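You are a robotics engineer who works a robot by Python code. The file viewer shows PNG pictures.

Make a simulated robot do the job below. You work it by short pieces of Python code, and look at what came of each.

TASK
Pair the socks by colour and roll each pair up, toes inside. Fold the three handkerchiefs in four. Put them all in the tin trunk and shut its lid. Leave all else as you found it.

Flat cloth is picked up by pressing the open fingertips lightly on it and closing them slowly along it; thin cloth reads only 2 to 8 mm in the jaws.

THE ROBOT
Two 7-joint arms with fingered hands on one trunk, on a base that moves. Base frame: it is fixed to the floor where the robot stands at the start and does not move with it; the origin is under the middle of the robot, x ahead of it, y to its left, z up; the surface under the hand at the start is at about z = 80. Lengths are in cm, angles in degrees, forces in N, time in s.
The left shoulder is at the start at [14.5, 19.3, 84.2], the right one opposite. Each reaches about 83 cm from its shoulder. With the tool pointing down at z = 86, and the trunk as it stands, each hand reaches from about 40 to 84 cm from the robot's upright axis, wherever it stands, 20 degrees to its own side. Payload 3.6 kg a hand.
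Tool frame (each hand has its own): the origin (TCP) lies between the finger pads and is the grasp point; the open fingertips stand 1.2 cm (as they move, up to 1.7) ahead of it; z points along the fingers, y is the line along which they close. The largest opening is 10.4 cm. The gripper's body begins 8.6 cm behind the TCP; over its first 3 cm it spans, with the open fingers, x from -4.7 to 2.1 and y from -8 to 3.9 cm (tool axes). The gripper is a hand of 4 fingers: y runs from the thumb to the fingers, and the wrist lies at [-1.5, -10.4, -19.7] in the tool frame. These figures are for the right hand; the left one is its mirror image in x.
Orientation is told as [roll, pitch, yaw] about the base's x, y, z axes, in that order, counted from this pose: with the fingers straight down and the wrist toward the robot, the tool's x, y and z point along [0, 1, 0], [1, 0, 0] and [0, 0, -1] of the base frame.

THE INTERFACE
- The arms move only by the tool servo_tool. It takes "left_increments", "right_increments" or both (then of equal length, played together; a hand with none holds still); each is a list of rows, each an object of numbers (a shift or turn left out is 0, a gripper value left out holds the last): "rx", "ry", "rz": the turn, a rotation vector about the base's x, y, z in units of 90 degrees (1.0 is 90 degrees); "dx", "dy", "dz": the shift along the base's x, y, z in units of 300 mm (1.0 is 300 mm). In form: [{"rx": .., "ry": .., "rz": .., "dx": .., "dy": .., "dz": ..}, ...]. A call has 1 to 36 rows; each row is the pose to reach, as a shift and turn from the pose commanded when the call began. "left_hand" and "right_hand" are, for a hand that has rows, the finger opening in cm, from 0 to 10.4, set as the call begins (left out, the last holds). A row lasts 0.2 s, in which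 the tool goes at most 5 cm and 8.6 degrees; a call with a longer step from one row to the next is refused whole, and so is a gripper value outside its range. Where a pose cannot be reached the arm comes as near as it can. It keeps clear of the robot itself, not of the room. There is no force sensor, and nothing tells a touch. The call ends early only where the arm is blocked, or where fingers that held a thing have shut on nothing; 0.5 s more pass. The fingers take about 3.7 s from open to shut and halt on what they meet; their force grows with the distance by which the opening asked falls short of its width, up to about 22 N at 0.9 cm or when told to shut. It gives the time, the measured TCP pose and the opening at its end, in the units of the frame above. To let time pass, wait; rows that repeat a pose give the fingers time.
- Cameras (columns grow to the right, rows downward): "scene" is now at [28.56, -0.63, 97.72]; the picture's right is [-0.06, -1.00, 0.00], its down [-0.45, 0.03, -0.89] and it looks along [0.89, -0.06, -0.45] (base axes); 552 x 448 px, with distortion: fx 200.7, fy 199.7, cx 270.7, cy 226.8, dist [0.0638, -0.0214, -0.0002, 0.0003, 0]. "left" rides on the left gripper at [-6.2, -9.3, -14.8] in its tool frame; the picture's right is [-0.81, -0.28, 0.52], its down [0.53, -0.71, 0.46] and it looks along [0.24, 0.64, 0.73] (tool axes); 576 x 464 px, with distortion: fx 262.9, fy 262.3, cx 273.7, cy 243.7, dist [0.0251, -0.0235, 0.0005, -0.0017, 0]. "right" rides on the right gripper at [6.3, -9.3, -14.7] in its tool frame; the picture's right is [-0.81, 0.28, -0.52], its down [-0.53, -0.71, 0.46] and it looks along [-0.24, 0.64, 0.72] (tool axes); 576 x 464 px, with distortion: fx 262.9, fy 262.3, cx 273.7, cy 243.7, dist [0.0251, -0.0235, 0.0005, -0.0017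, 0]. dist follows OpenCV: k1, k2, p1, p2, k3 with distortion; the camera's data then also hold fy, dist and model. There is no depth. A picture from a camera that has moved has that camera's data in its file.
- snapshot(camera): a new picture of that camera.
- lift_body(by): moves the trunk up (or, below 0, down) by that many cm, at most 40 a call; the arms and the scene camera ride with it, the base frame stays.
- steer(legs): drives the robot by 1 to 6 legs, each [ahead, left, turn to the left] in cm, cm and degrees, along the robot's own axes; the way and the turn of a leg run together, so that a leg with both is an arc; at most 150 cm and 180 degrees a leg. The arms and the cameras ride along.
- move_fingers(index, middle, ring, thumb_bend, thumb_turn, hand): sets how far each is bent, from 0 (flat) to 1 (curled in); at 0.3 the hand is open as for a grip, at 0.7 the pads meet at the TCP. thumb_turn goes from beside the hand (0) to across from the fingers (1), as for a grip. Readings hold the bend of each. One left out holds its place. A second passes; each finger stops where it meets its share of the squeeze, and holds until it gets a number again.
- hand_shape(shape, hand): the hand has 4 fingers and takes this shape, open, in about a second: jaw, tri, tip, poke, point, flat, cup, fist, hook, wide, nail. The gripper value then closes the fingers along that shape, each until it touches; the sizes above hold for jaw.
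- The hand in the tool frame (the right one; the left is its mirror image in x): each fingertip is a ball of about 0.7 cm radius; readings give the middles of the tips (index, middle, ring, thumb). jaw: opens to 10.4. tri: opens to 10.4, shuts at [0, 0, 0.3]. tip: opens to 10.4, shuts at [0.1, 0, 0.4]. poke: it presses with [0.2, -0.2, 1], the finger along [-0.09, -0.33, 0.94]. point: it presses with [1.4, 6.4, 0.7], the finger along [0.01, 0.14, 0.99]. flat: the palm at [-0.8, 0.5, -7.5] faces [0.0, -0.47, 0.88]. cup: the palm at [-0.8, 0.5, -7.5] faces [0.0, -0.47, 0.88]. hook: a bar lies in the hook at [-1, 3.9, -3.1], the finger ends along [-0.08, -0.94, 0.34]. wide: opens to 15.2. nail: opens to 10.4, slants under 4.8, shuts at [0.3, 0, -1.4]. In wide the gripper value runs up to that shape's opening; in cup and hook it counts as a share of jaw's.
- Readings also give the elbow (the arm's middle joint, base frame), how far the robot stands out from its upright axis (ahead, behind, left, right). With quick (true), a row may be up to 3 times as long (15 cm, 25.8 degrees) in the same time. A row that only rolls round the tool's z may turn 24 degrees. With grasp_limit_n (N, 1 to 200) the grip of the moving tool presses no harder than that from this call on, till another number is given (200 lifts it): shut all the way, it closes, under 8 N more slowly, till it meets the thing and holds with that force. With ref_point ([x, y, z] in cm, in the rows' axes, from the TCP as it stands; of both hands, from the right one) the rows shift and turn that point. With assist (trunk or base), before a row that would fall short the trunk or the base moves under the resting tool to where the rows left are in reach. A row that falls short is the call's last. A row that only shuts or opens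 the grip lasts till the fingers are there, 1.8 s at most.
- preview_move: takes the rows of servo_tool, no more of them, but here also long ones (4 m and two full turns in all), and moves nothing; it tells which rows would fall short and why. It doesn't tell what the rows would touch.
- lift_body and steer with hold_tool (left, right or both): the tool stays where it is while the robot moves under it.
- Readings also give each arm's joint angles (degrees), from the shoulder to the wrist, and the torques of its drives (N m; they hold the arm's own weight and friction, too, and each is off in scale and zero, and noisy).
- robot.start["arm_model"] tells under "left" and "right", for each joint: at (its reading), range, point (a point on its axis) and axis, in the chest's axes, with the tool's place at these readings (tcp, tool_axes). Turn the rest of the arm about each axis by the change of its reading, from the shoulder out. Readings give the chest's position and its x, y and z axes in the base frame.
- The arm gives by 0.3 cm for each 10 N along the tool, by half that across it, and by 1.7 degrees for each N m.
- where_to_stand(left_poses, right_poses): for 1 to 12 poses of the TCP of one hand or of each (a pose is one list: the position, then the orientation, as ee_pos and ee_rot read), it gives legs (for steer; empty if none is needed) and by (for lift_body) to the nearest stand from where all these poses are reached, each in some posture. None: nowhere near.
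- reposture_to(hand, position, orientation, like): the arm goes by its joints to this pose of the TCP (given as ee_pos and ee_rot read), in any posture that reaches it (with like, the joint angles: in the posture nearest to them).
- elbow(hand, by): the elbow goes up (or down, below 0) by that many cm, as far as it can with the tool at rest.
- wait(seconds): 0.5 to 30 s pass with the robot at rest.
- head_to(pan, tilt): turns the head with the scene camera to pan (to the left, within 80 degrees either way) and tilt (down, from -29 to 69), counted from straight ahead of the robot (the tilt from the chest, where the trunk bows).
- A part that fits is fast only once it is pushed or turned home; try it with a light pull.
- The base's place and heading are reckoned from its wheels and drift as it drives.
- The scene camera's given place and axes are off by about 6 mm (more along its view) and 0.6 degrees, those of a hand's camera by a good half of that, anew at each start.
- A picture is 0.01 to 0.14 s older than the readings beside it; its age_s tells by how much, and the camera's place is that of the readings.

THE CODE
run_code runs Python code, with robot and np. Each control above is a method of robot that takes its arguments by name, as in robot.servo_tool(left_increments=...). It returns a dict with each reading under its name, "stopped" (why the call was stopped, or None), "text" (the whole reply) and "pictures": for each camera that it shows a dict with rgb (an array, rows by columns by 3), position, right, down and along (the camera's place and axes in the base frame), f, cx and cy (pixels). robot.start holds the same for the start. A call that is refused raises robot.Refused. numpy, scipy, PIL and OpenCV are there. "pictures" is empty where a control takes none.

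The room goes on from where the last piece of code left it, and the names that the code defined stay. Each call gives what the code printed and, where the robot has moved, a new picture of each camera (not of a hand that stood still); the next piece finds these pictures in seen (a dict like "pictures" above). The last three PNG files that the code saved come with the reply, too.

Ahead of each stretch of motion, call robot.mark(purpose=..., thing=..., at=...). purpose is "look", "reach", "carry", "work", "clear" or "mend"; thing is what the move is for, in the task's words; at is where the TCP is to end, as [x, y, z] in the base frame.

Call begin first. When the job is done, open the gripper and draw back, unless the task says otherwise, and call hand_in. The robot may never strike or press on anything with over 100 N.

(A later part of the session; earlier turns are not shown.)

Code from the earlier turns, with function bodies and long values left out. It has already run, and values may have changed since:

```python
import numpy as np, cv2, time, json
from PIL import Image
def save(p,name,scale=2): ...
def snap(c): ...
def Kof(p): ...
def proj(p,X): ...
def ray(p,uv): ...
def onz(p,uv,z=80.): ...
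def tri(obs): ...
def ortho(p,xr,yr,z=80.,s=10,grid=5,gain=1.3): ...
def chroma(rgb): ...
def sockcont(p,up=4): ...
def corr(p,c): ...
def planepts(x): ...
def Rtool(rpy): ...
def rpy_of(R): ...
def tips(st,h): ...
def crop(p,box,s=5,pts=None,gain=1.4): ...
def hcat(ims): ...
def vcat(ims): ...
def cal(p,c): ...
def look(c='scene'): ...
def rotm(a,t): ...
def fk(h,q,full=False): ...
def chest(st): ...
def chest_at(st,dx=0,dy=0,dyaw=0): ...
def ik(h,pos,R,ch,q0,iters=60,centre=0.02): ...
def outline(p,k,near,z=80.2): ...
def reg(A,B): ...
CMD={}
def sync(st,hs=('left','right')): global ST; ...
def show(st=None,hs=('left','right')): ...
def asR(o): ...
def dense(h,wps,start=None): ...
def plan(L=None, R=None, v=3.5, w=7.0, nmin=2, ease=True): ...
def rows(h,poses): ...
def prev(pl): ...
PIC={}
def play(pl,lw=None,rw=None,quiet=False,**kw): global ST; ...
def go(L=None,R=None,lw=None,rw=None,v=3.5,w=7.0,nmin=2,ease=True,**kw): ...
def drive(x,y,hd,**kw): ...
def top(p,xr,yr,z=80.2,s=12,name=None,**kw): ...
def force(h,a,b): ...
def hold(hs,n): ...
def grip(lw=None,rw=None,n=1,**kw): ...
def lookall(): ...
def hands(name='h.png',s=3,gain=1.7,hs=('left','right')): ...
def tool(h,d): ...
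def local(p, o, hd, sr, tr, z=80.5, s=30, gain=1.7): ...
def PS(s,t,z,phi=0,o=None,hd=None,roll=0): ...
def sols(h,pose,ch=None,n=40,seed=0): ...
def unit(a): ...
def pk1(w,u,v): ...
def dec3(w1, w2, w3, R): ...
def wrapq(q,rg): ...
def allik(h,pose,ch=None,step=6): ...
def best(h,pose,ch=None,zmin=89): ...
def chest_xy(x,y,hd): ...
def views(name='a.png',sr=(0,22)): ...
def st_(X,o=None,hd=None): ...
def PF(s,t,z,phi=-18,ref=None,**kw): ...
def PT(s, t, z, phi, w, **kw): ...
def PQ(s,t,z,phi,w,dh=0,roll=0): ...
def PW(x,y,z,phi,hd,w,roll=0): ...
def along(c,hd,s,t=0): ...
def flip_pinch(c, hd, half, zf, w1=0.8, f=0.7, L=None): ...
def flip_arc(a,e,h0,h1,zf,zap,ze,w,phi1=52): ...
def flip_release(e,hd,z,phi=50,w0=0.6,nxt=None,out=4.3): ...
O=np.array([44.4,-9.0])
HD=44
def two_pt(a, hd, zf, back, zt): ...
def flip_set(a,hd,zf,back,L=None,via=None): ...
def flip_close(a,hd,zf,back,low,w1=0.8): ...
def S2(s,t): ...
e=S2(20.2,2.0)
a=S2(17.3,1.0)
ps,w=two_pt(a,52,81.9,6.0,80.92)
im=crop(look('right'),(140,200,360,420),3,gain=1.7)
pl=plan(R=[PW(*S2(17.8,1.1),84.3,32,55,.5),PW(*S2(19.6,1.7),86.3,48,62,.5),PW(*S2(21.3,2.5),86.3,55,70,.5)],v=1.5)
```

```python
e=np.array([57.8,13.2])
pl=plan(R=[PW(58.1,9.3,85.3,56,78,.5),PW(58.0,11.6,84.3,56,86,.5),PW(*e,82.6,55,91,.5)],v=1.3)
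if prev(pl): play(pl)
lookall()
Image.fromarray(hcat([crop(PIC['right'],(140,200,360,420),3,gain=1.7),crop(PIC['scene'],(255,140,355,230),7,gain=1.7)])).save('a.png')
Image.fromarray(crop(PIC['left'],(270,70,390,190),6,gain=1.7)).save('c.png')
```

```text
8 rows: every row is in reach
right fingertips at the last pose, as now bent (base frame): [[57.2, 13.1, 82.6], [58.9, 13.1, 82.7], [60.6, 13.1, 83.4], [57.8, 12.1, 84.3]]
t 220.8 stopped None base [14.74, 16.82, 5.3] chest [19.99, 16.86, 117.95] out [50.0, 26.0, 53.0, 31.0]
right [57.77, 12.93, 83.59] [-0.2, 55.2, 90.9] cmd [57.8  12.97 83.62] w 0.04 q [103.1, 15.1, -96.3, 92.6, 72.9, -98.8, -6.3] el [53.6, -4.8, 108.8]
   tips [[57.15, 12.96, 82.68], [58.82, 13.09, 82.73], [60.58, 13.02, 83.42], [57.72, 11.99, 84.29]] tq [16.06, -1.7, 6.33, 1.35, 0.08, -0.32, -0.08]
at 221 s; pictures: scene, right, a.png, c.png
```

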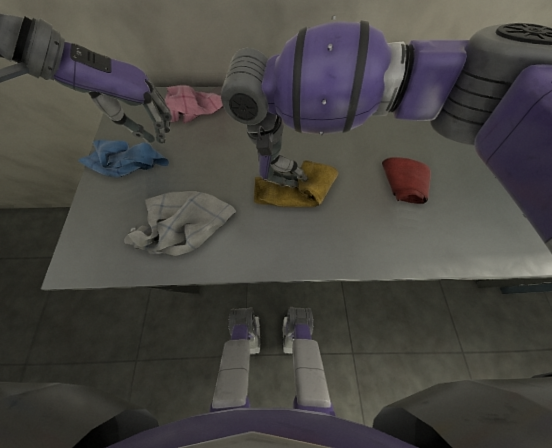

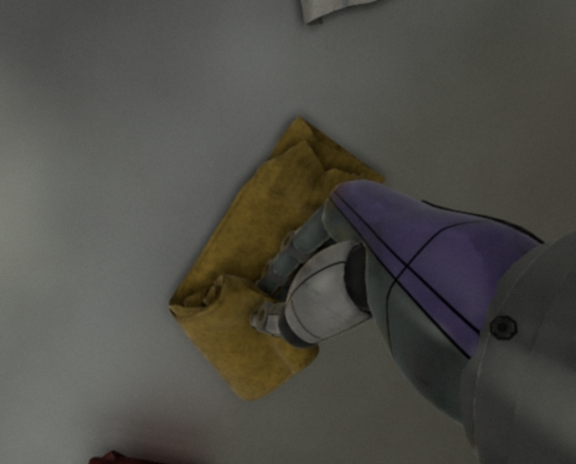

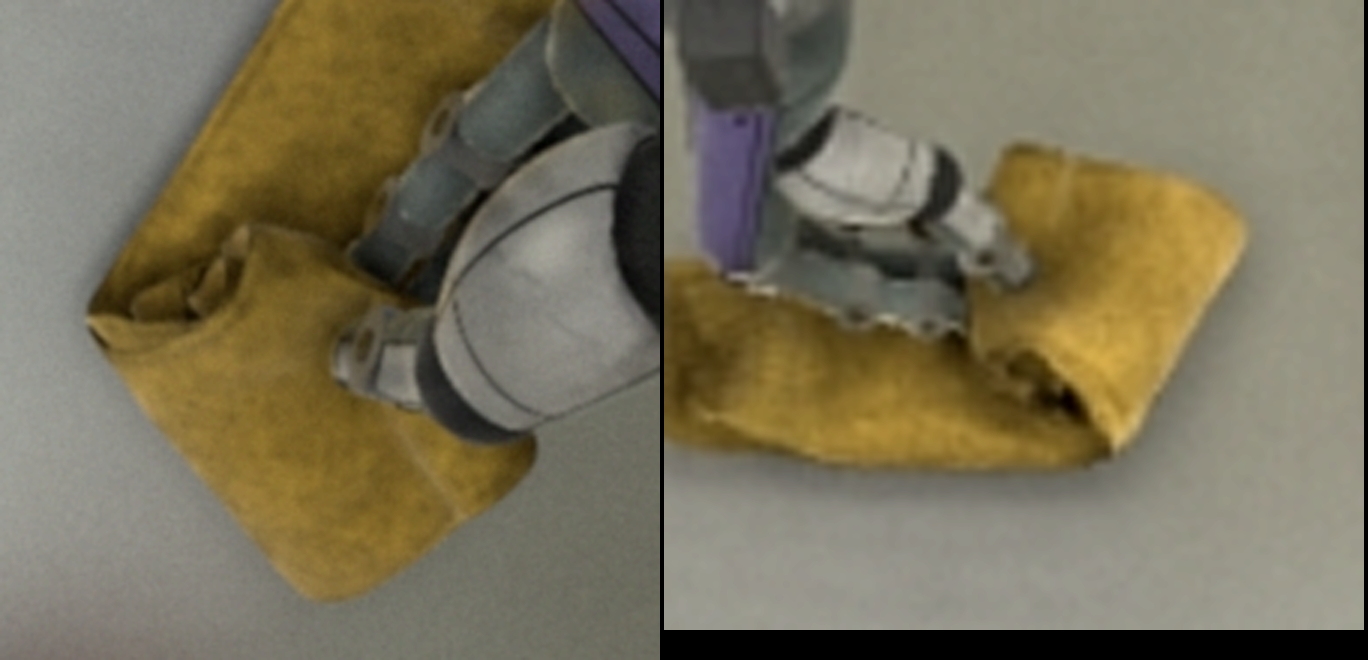

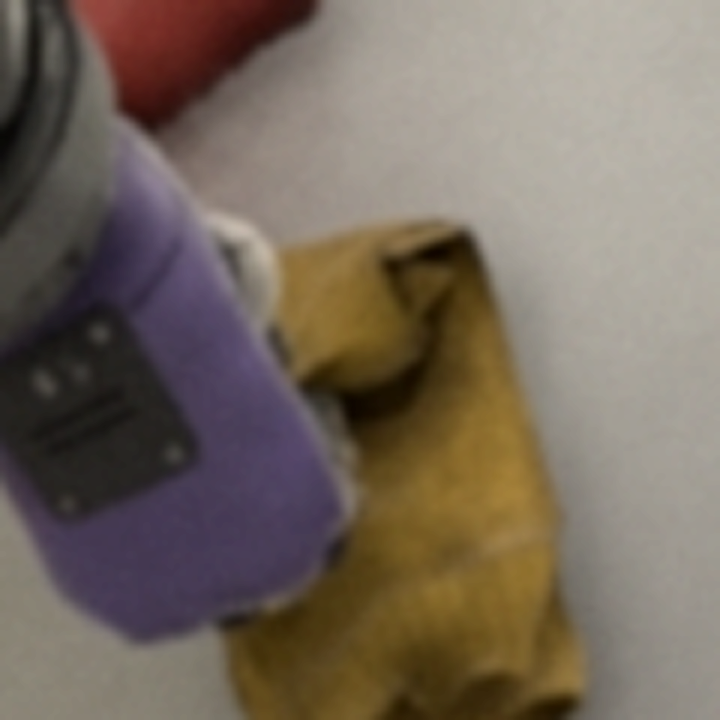

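```python
e=np.array([56.2,14.0])
go(R=[PW(*e,82.5,54,95,.5)],v=1,quiet=True)
robot.mark(purpose='clear',thing='yellow pair',at=[57,11,88])
flip_release(e,95,82.5,54,w0=0.3,nxt=(57,12.5),out=3.8)
lookall()
Image.fromarray(hcat([crop(PIC['right'],(120,200,360,440),3,gain=1.7),top(PIC['scene'],(46,68),(0,30),z=81.5,s=24,grid=2,gain=1.5)])).save('a.png')
Image.fromarray(crop(PIC['left'],(270,90,390,220),6,gain=1.7)).save('c.png')
```

```text
t 226.3 stopped None base [14.74, 16.82, 5.3] chest [19.99, 16.86, 117.99] out [50.0, 26.0, 53.0, 51.0]
right [57.28, 10.33, 88.55] [-0.3, -5.1, 94.7] cmd [57.19 10.36 88.51] w 2.84 q [85.8, 56.7, -68.9, 114.4, 98.9, -57.6, -43.1] el [42.7, -25.1, 107.6]
   tips [[56.5, 12.39, 88.3], [58.21, 12.58, 88.34], [59.91, 12.7, 88.7], [57.44, 8.12, 88.02]] tq [11.87, 2.95, 6.86, 2.38, 0.39, 0.58, 0.03]
at 226 s; pictures: scene, right, a.png, c.png
```

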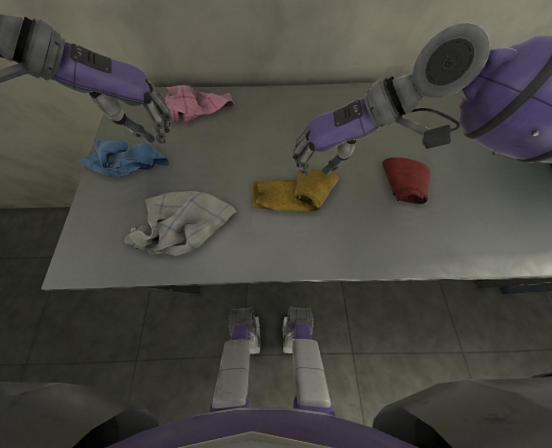

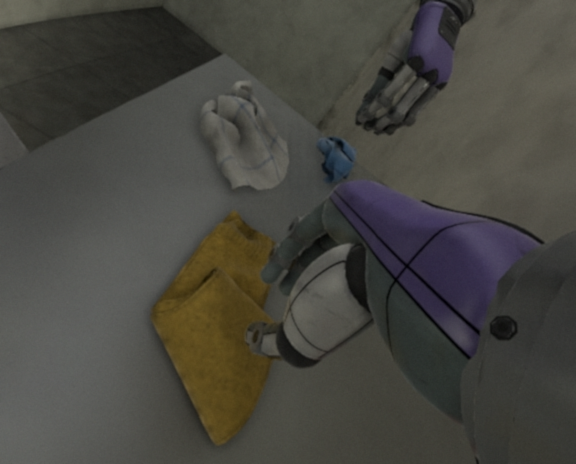

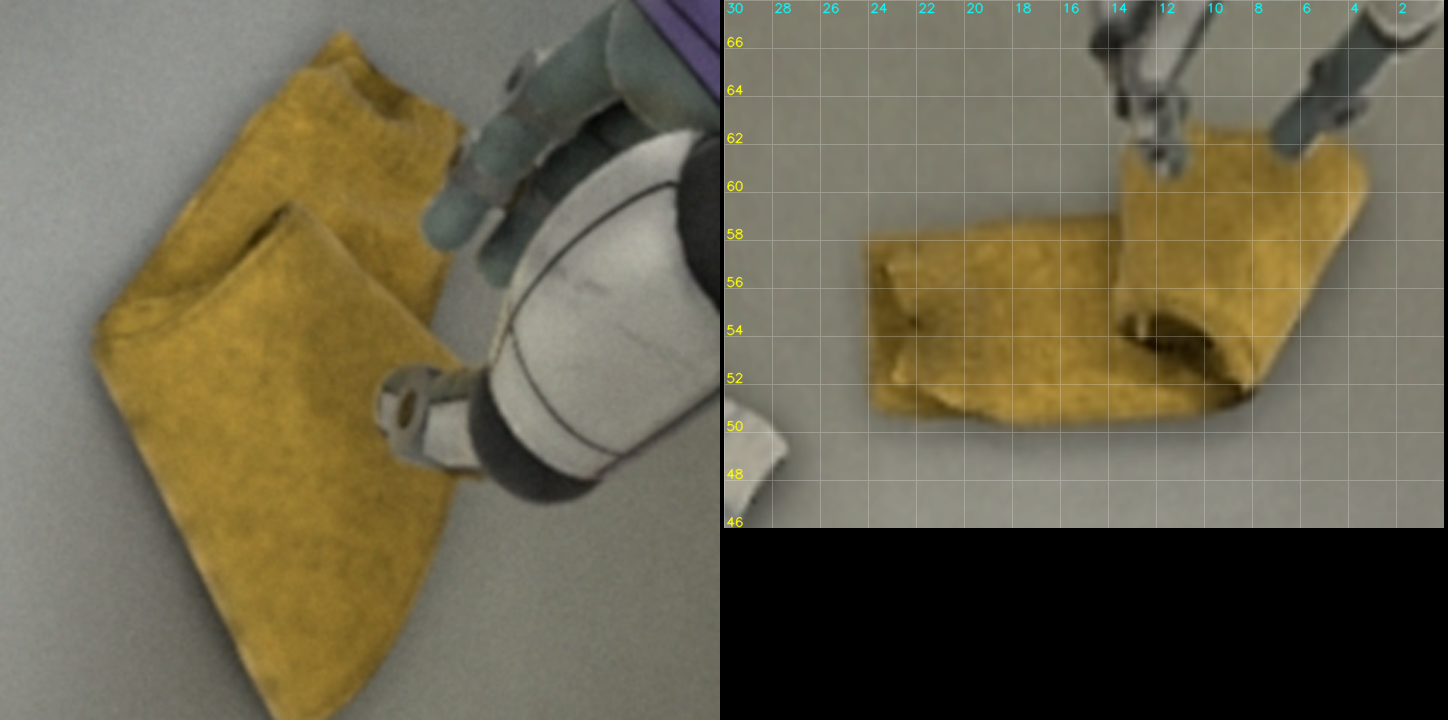

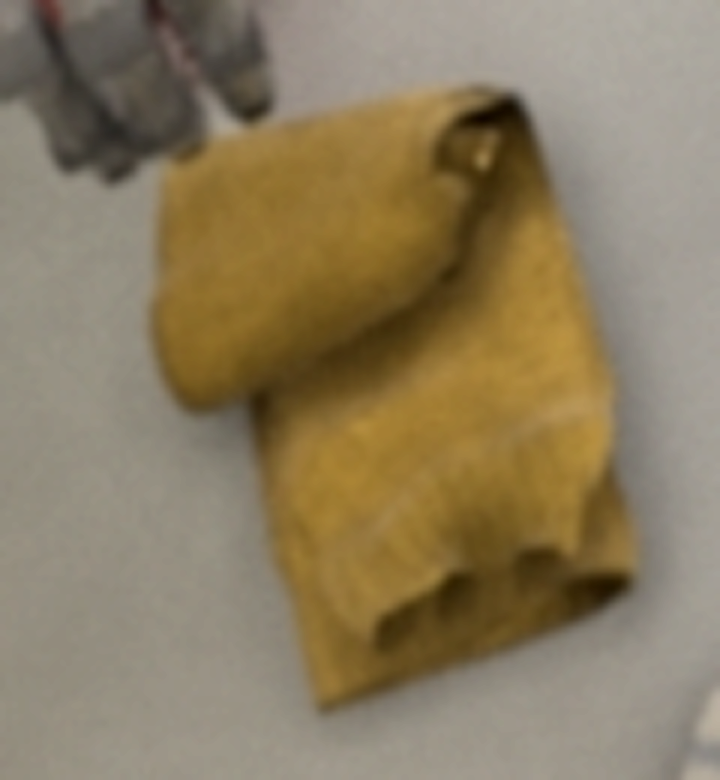

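```python
a=np.array([57.2,10.0])
robot.mark(purpose='work',thing='yellow pair',at=[55,20,83.8])
ps,w=two_pt(a,78,82.2,6.3,80.92)
go(R=[(ps[0]+[0,0,4],ps[1])],rw=w,nmin=4,quiet=True)
go(R=[ps],v=1.6,quiet=True)
im=crop(look('right'),(140,200,360,420),3,gain=1.7)
flip_close(a,78,82.2,6.3,4.2,w1=1.0)
Image.fromarray(hcat([im,crop(look('right'),(140,200,360,420),3,gain=1.7)])).save('a.png')
```

```text
t 231.3 stopped None base [14.74, 16.82, 5.3] chest [20.0, 16.87, 117.91] out [50.0, 26.0, 53.0, 48.0]
right [56.97, 8.98, 82.99] [0.0, 15.8, 78.0] cmd [56.98  8.96 82.91] w 0.99 q [88.3, 49.4, -77.5, 116.5, 71.3, -68.0, -8.3] el [45.2, -22.11, 106.4]
   tips [[56.63, 10.02, 82.25], [58.29, 9.68, 82.45], [59.72, 9.15, 82.69], [56.69, 7.63, 83.09]] tq [12.01, 2.35, 5.63, 2.39, 0.15, 0.35, -0.06]
at 231 s; pictures: scene, right, a.png
```

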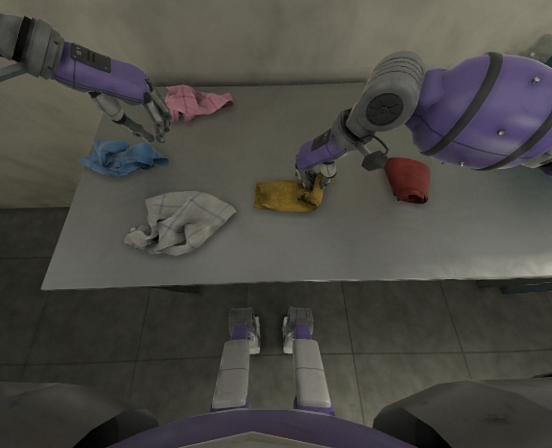

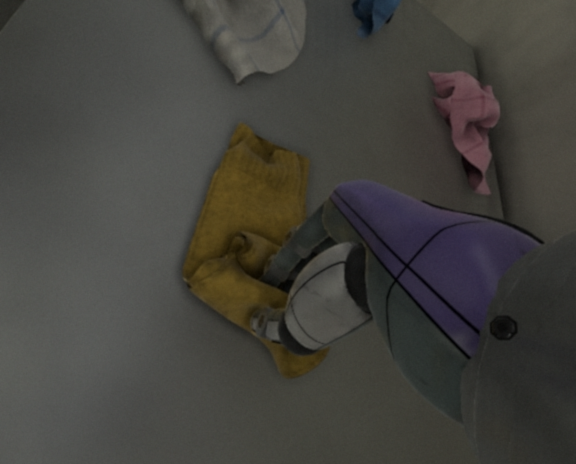

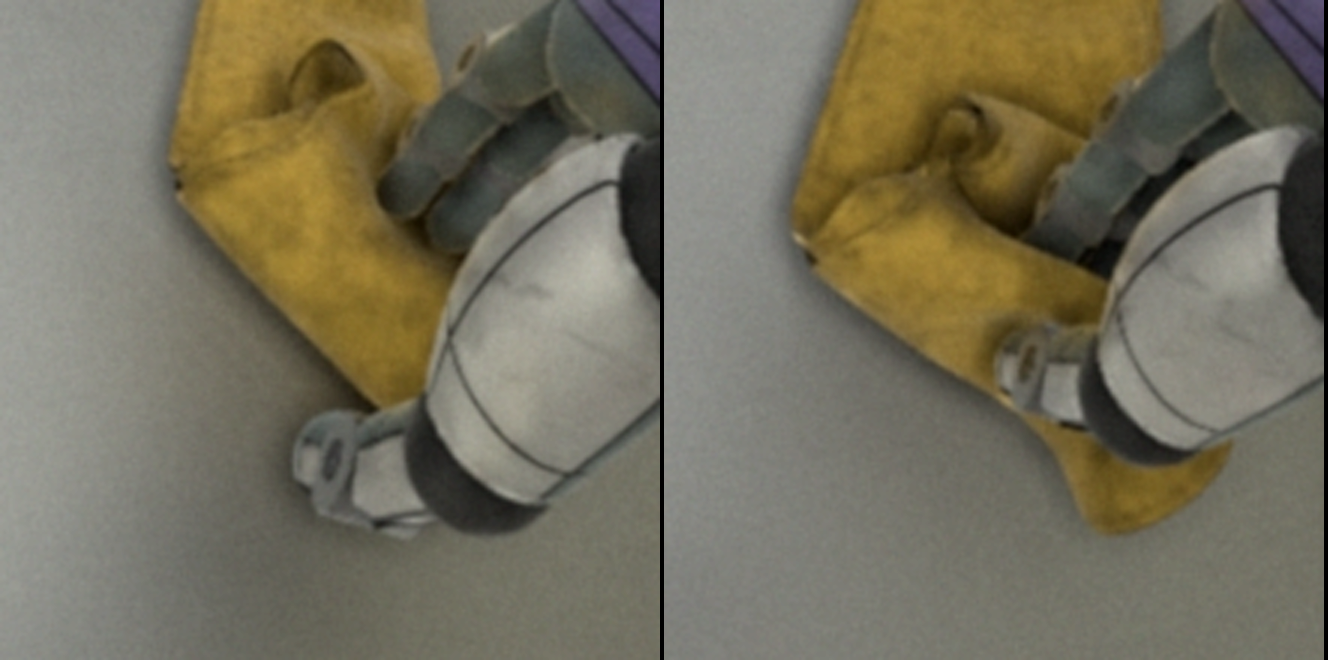

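```python
e=np.array([55.3,20.0])
wp=[PW(57.1,10.6,84.4,30,80,.8),PW(56.6,13.0,86.0,46,86,.8),PW(56.0,16.3,85.2,53,93,.8),PW(*e,82.8,54,97,.8)]
l0=CMD['left'][0]
pl=plan(L=[(l0+np.array([2,14,2])*u,None) for u in(.3,.6,.85,1)],R=wp,v=2.0)
if prev(pl): play(pl,rw=0.6)
lookall()
Image.fromarray(hcat([crop(PIC['right'],(140,200,360,420),3,gain=1.7),crop(PIC['scene'],(235,150,335,240),7,gain=1.7)])).save('a.png')
```

```text
11 rows: every row is in reach
left fingertips at the last pose, as now bent (base frame): [[59.7, 55.0, 95.6], [61.3, 55.5, 95.6], [62.9, 56.1, 96.0], [59.7, 56.8, 95.7]]
right fingertips at the last pose, as now bent (base frame): [[54.7, 19.9, 82.8], [56.4, 20.2, 82.9], [58.0, 20.4, 83.2], [55.5, 18.6, 84.8]]
t 234.0 stopped None base [14.73, 16.81, 5.3] chest [19.97, 16.85, 118.06] out [54.0, 26.0, 56.0, 26.0]
left [59.99, 55.97, 96.0] [0.1, -0.2, -70.0] cmd [60. 56. 96.] w 0.31 q [72.2, 63.3, -27.0, 84.5, 102.5, -91.3, -62.4] el [29.9, 64.5, 108.1]
   tips [[59.69, 55.02, 95.59], [61.3, 55.5, 95.58], [62.9, 56.08, 96.06], [59.7, 56.79, 95.68]] tq [9.37, 7.23, 5.93, 1.3, 0.72, 0.12, -0.06]
right [55.31, 19.65, 83.94] [-0.2, 54.1, 97.1] cmd [55.34 19.67 83.94] w 0.5 q [100.9, 4.5, -94.4, 88.8, 71.2, -101.0, -6.3] el [53.2, 1.0, 107.8]
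   tips [[54.67, 19.84, 82.9], [56.36, 20.08, 82.95], [58.02, 20.21, 83.62], [55.51, 18.52, 84.8]] tq [15.13, -1.8, 6.38, 1.86, 0.04, -0.23, -0.03]
at 234 s; pictures: scene, right, left, a.png
```

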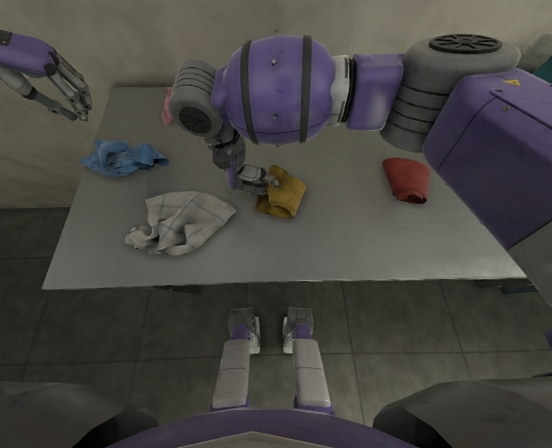

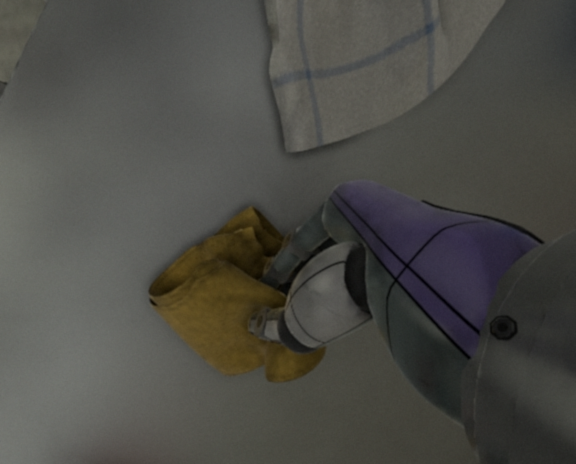

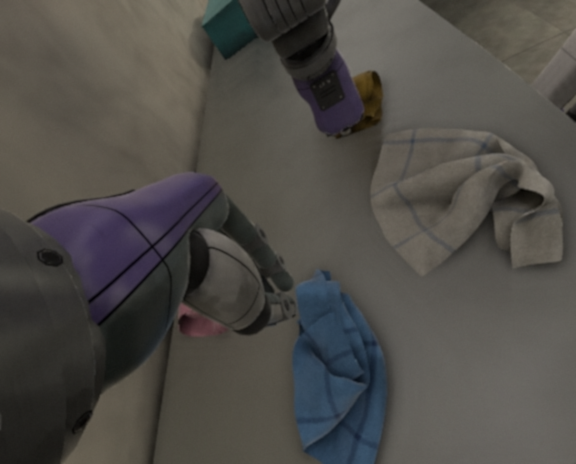

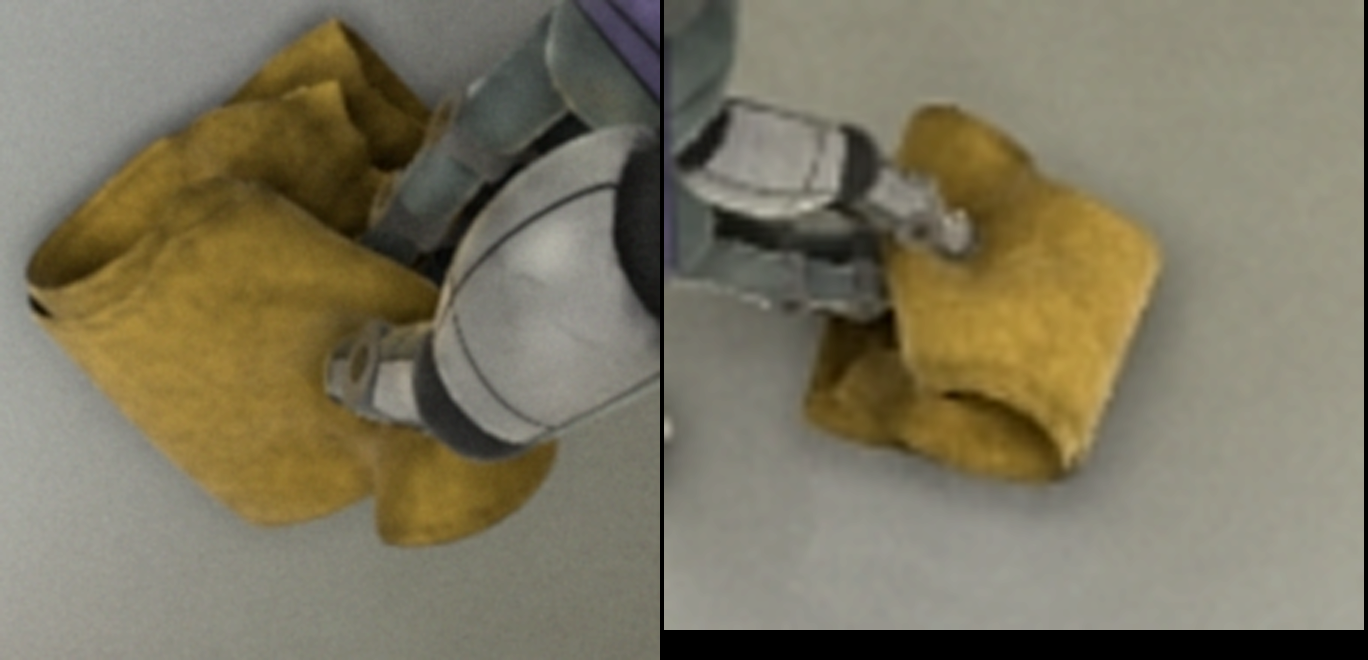

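```python
e=np.array([55.2,21.6])
if prev(plan(R=[PW(*e,82.6,54,92,.8),PW(*along(e,92,4),82.7,48,92,2.8)])):
    go(R=[PW(*e,82.6,54,92,.8)],v=1,quiet=True)
    robot.mark(purpose='clear',thing='yellow pair',at=[55.5,17,88.5])
    flip_release(e,92,82.6,54,w0=0.6,nxt=(56,19),out=4.0)
    lookall()
    Image.fromarray(hcat([crop(PIC['right'],(120,200,360,440),3,gain=1.7),top(PIC['scene'],(44,66),(6,34),z=81.5,s=24,grid=2,gain=1.5)])).save('a.png')
    Image.fromarray(crop(PIC['left'],(310,50,410,150),7,gain=1.7)).save('c.png')
```

```text
4 rows: every row is in reach
right fingertips at the last pose, as now bent (base frame): [[54.5, 24.8, 83.5], [56.2, 24.9, 83.5], [57.9, 24.8, 84.2], [55.2, 23.2, 85.3]]
t 243.3 stopped None base [14.73, 16.82, 5.3] chest [19.99, 16.87, 118.0] out [54.0, 26.0, 56.0, 47.0]
right [56.13, 16.8, 88.64] [-0.2, -5.0, 92.2] cmd [56.07 16.85 88.61] w 2.91 q [81.9, 46.1, -64.8, 116.7, 85.1, -60.2, -27.2] el [45.1, -20.9, 104.2]
   tips [[55.44, 18.96, 88.43], [57.13, 19.0, 88.4], [58.8, 19.09, 88.85], [56.24, 14.64, 88.15]] tq [13.26, 1.78, 6.27, 3.13, 0.44, 0.54, 0.05]
at 243 s; pictures: scene, right, a.png, c.png
```

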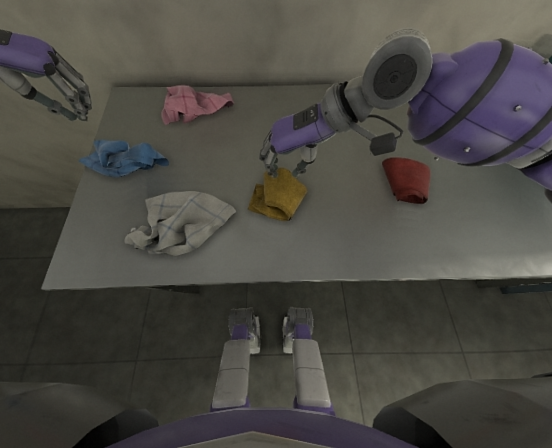

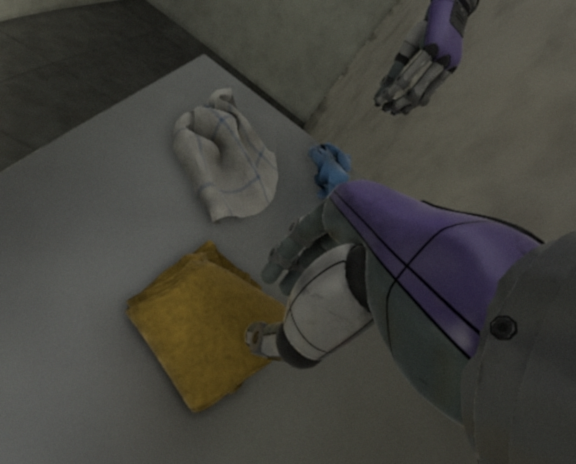

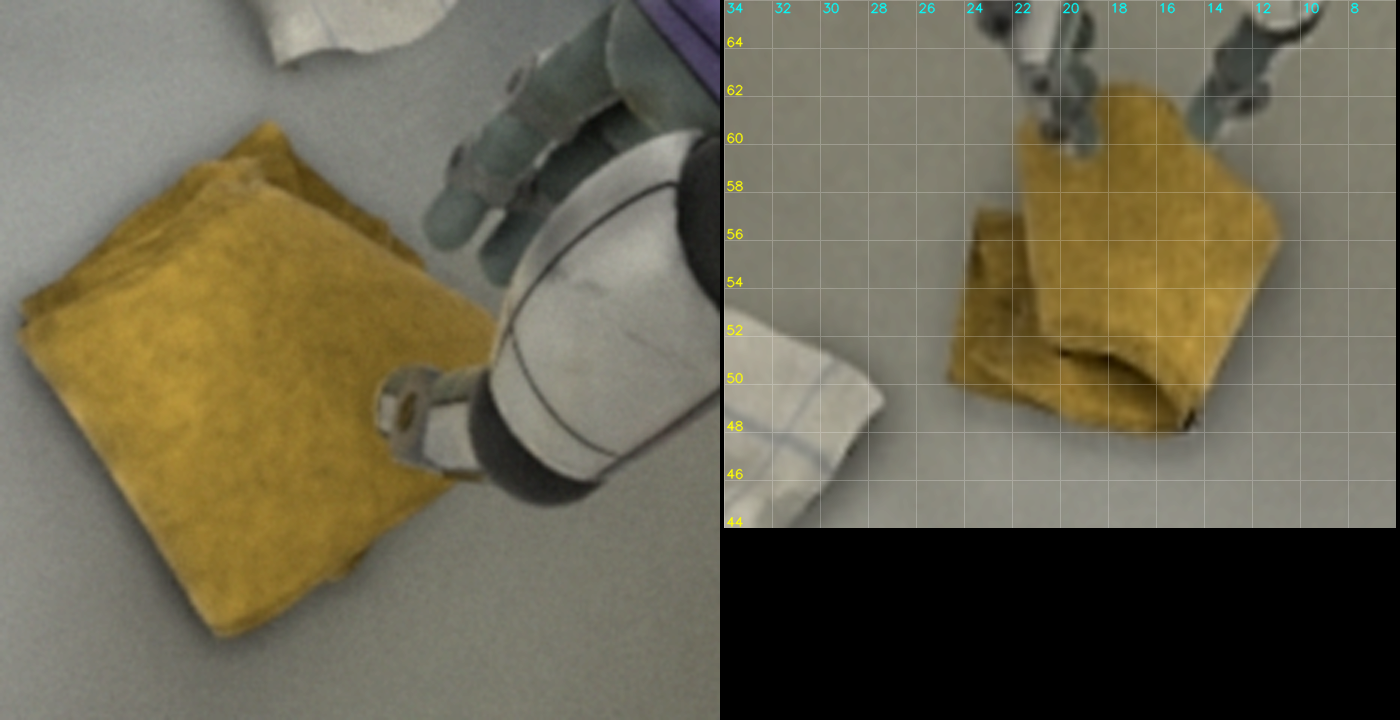

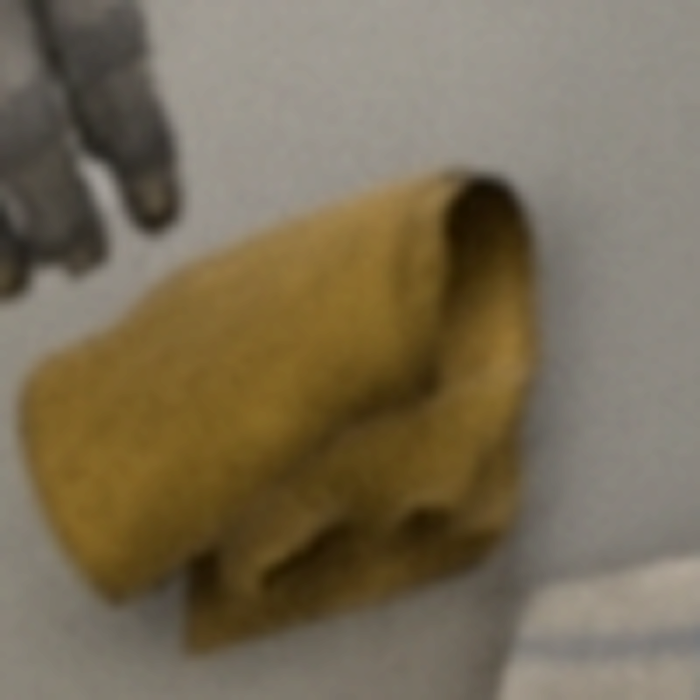

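```python
a=np.array([55.0,17.5]);e=np.array([57.0,26.6])
wp=[PW(55.1,18.2,84.6,30,78,1),PW(55.6,20.6,86.3,45,78,1),PW(56.3,23.8,85.3,51,78,1),PW(*e,82.3,52,78,1)]
print(prev(plan(R=[PW(*a,82.4,15,78,1)]+wp+[PW(*along(e,78,4),82.4,46,78,2.8)])))
robot.mark(purpose='work',thing='yellow pair',at=[*e,83.8])
ps,w=two_pt(a,78,82.4,6.9,80.92)
go(R=[(ps[0]+[0,0,4.3],ps[1])],rw=w,nmin=5,quiet=True)
go(R=[ps],v=1.6,quiet=True)
im=crop(look('right'),(140,200,360,420),3,gain=1.7)
flip_close(a,78,82.4,6.9,4.8,w1=1.3)
Image.fromarray(hcat([im,crop(look('right'),(140,200,360,420),3,gain=1.7)])).save('a.png')
```

```text
13 rows: every row is in reach
right fingertips at the last pose, as now bent (base frame): [[57.3, 30.6, 82.4], [58.9, 30.3, 82.4], [60.7, 30.2, 82.6], [57.2, 27.6, 85.6]]
True
t 248.7 stopped None base [14.73, 16.81, 5.3] chest [19.97, 16.85, 117.99] out [54.0, 26.0, 56.0, 42.0]
right [54.77, 16.27, 83.32] [-0.1, 18.1, 77.8] cmd [54.75 16.35 83.2 ] w 1.04 q [83.6, 34.8, -72.7, 115.6, 62.6, -79.5, 1.9] el [47.8, -15.5, 102.4]
   tips [[54.36, 17.31, 82.57], [56.09, 16.92, 82.62], [57.57, 16.35, 83.0], [54.43, 14.71, 83.43]] tq [12.57, 0.75, 5.41, 2.93, 0.02, 0.37, -0.07]
at 249 s; pictures: scene, right, a.png
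```

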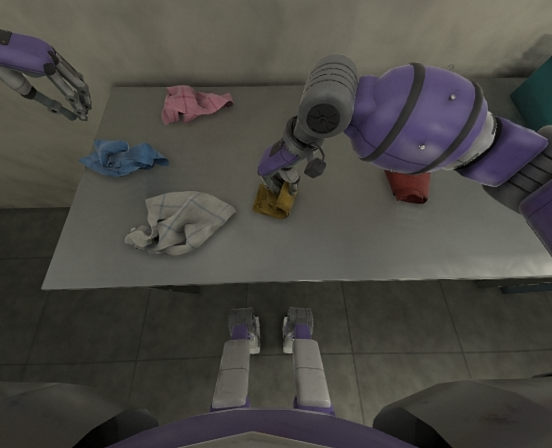

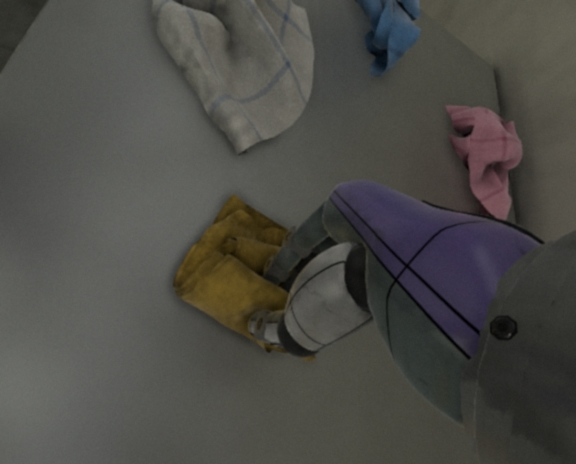

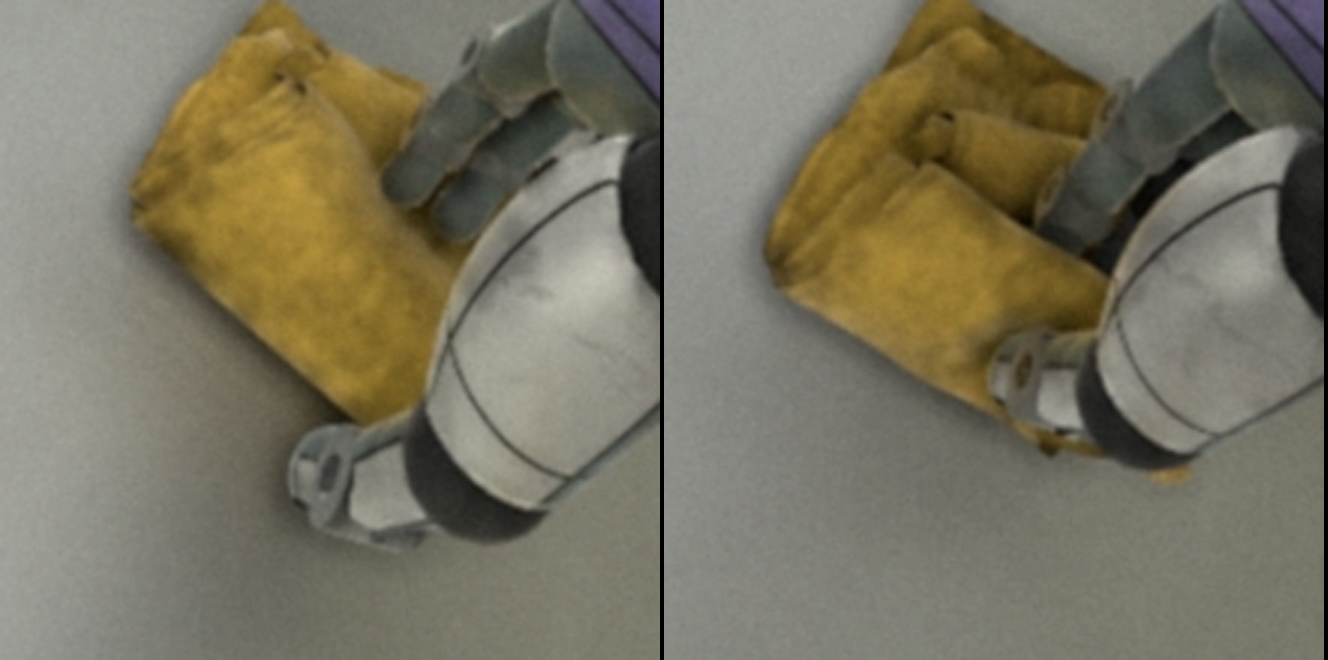

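```python
wp=[PW(55.1,18.2,84.3,30,78,1),PW(55.5,20.8,85.6,45,79,1),PW(56.0,23.8,84.7,51,80,1),PW(56.4,26.2,82.3,52,80,1)]
e=np.array([56.4,26.2])
go(R=wp,v=1.6,rw=0.9)
lookall()
Image.fromarray(hcat([crop(PIC['right'],(130,200,360,420),3,gain=1.7),crop(PIC['scene'],(205,150,305,240),7,gain=1.7)])).save('a.png')
```

```text
t 251.7 stopped None base [14.73, 16.82, 5.3] chest [19.97, 16.87, 118.06] out [54.0, 26.0, 56.0, 26.0]
right [56.29, 25.75, 83.46] [0.1, 52.0, 79.9] cmd [56.32 25.77 83.51] w 0.83 q [100.4, -6.1, -91.8, 68.2, 74.0, -98.7, 0.9] el [52.1, 6.7, 107.8]
   tips [[55.75, 26.06, 82.32], [57.49, 25.91, 82.37], [59.09, 25.52, 83.06], [56.07, 24.51, 84.44]] tq [16.06, -2.63, 5.38, 1.86, 0.01, -0.17, 0.01]
at 252 s; pictures: scene, right, a.png
```

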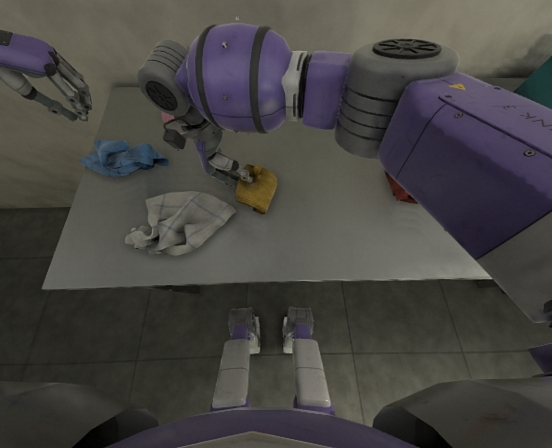

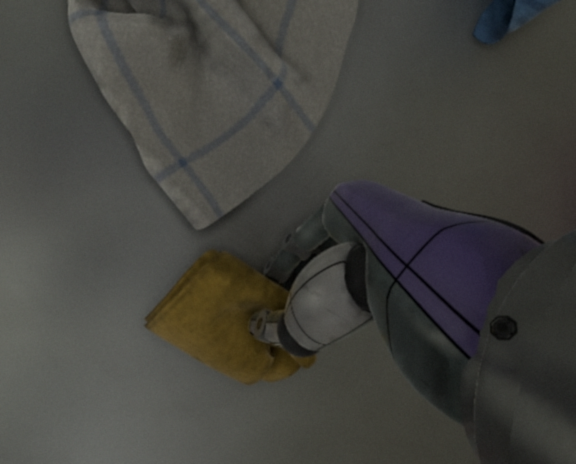

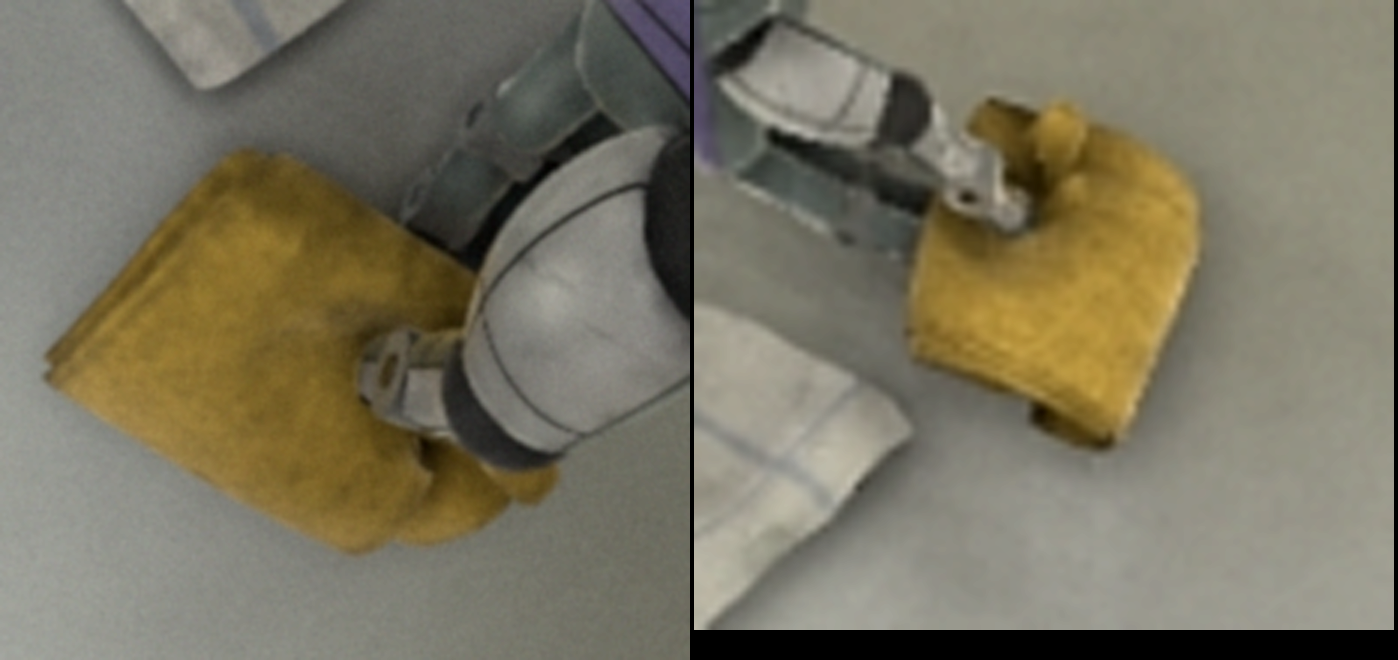

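```python
robot.mark(purpose='clear',thing='yellow pair',at=[57,18,90])
flip_release(e,80,82.3,52,w0=0.9,nxt=(58,22),out=4.3)
lookall()
Image.fromarray(hcat([crop(PIC['right'],(100,200,360,440),3,gain=1.7),top(PIC['scene'],(44,66),(10,38),z=81.5,s=24,grid=2,gain=1.5)])).save('a.png')
Image.fromarray(crop(PIC['left'],(310,60,420,170),7,gain=1.7)).save('c.png')
Image.fromarray(crop(PIC['left'],(280,100,576,464),3,gain=1.9)).save('b.png')
```

```text
t 256.2 stopped None base [14.73, 16.82, 5.3] chest [20.0, 16.85, 117.94] out [54.0, 26.0, 56.0, 46.0]
right [57.63, 19.8, 88.37] [0.0, -5.1, 80.1] cmd [57.63 19.89 88.31] w 2.76 q [86.2, 42.9, -71.2, 117.2, 72.6, -55.0, -6.9] el [46.71, -19.3, 104.8]
   tips [[57.4, 21.99, 88.13], [59.05, 21.69, 88.15], [60.78, 21.49, 88.53], [57.22, 17.67, 87.89]] tq [12.91, 0.44, 6.68, 2.36, 0.21, 0.64, -0.02]
at 256 s; pictures: scene, right, a.png, c.png, b.png
```

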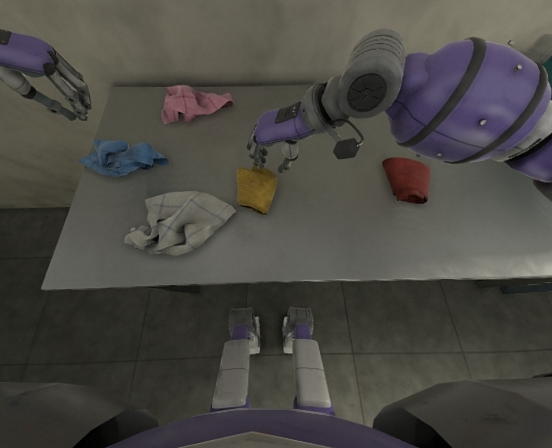

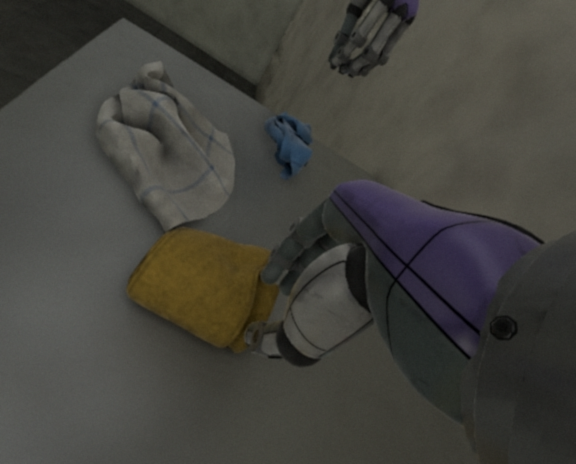

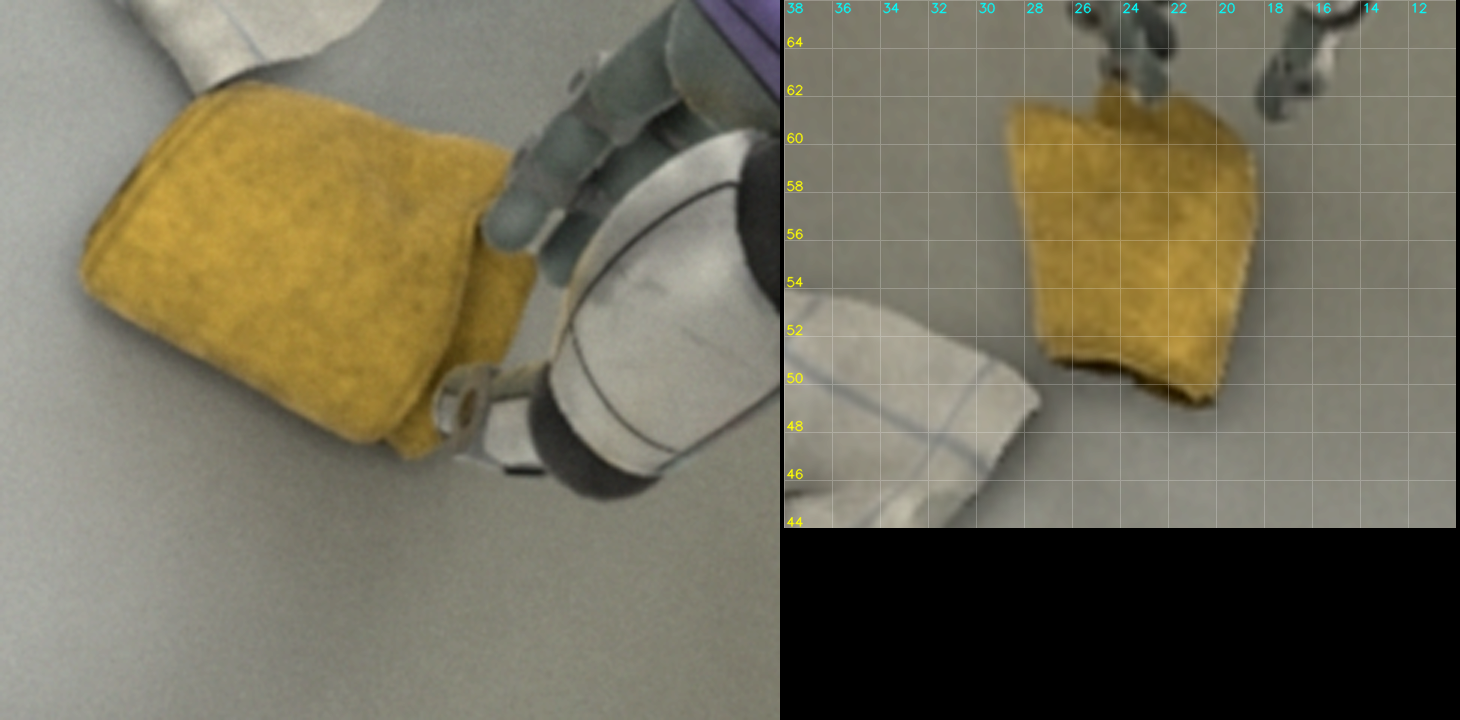

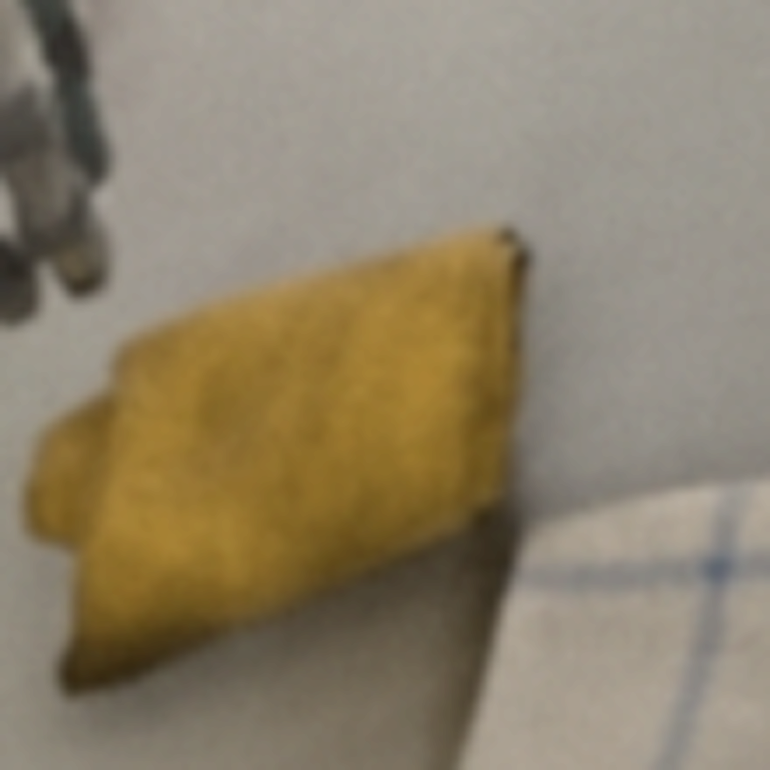

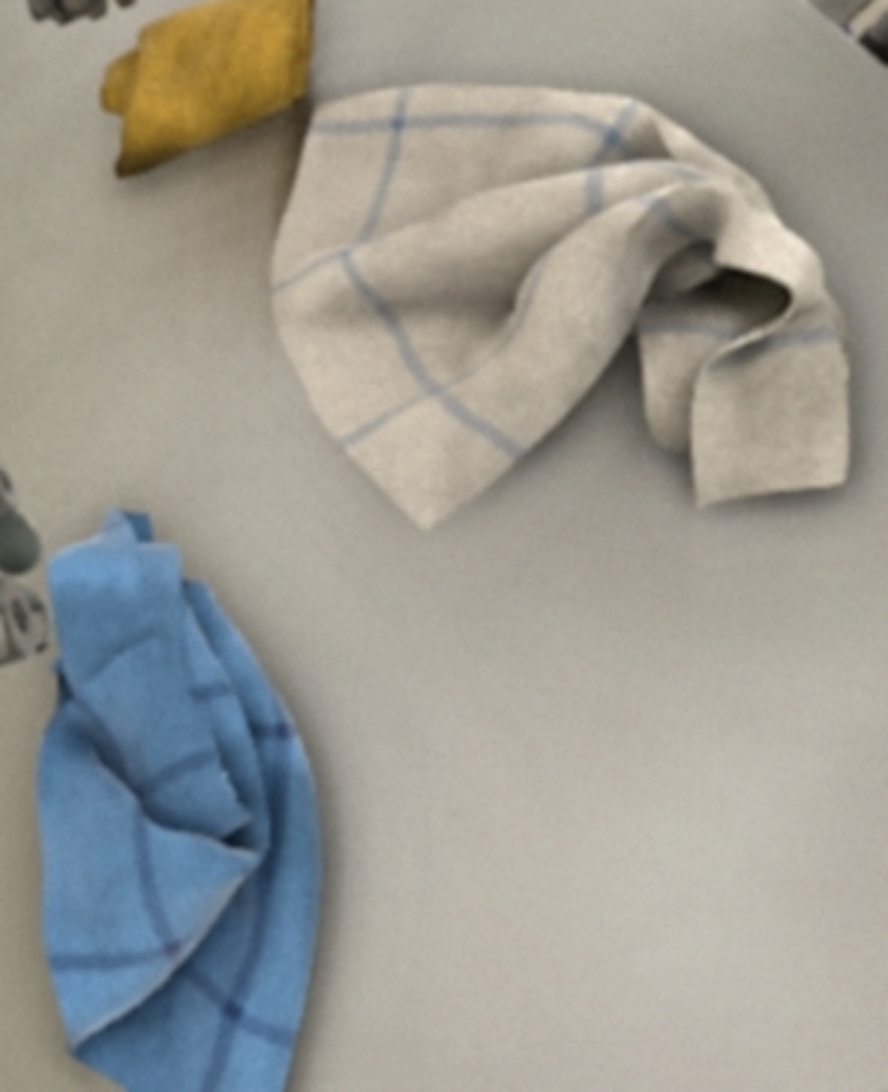

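```python
robot.mark(purpose='reach',thing='yellow roll',at=[55,23.2,81.5])
go(R=[((54.9,23.1,87),[0,0,86])],rw=10.4,nmin=11,ease=False,quiet=True)
go(R=[((54.9,23.1,81.55),[0,0,86])],v=2,quiet=True)
im=crop(look('right'),(130,180,380,440),3,gain=1.7)
grip(rw=4.2,n=8)
Image.fromarray(hcat([im,crop(look('right'),(130,180,380,440),3,gain=1.7)])).save('a.png')
Image.fromarray(hcat([crop(look('scene'),(210,140,310,230),7,gain=1.7),crop(look('left'),(310,60,420,170),6,gain=1.7)])).save('b.png')
```

```text
t 262.8 stopped None base [14.73, 16.81, 5.3] chest [20.0, 16.86, 117.94] out [54.0, 26.0, 56.0, 41.0]
right [54.9, 23.06, 81.58] [-0.2, -0.1, 85.8] cmd [54.9  23.1  81.55] w 2.35 q [82.2, 34.3, -77.4, 111.6, 64.9, -55.7, -8.8] el [47.4, -15.3, 101.5]
   tips [[54.41, 24.85, 81.14], [56.13, 24.79, 81.26], [57.83, 24.1, 81.66], [54.7, 21.21, 81.31]] tq [13.03, -0.14, 5.85, 3.41, 0.16, 0.51, 0.01]
at 264 s; pictures: scene, right, a.png, b.png
```

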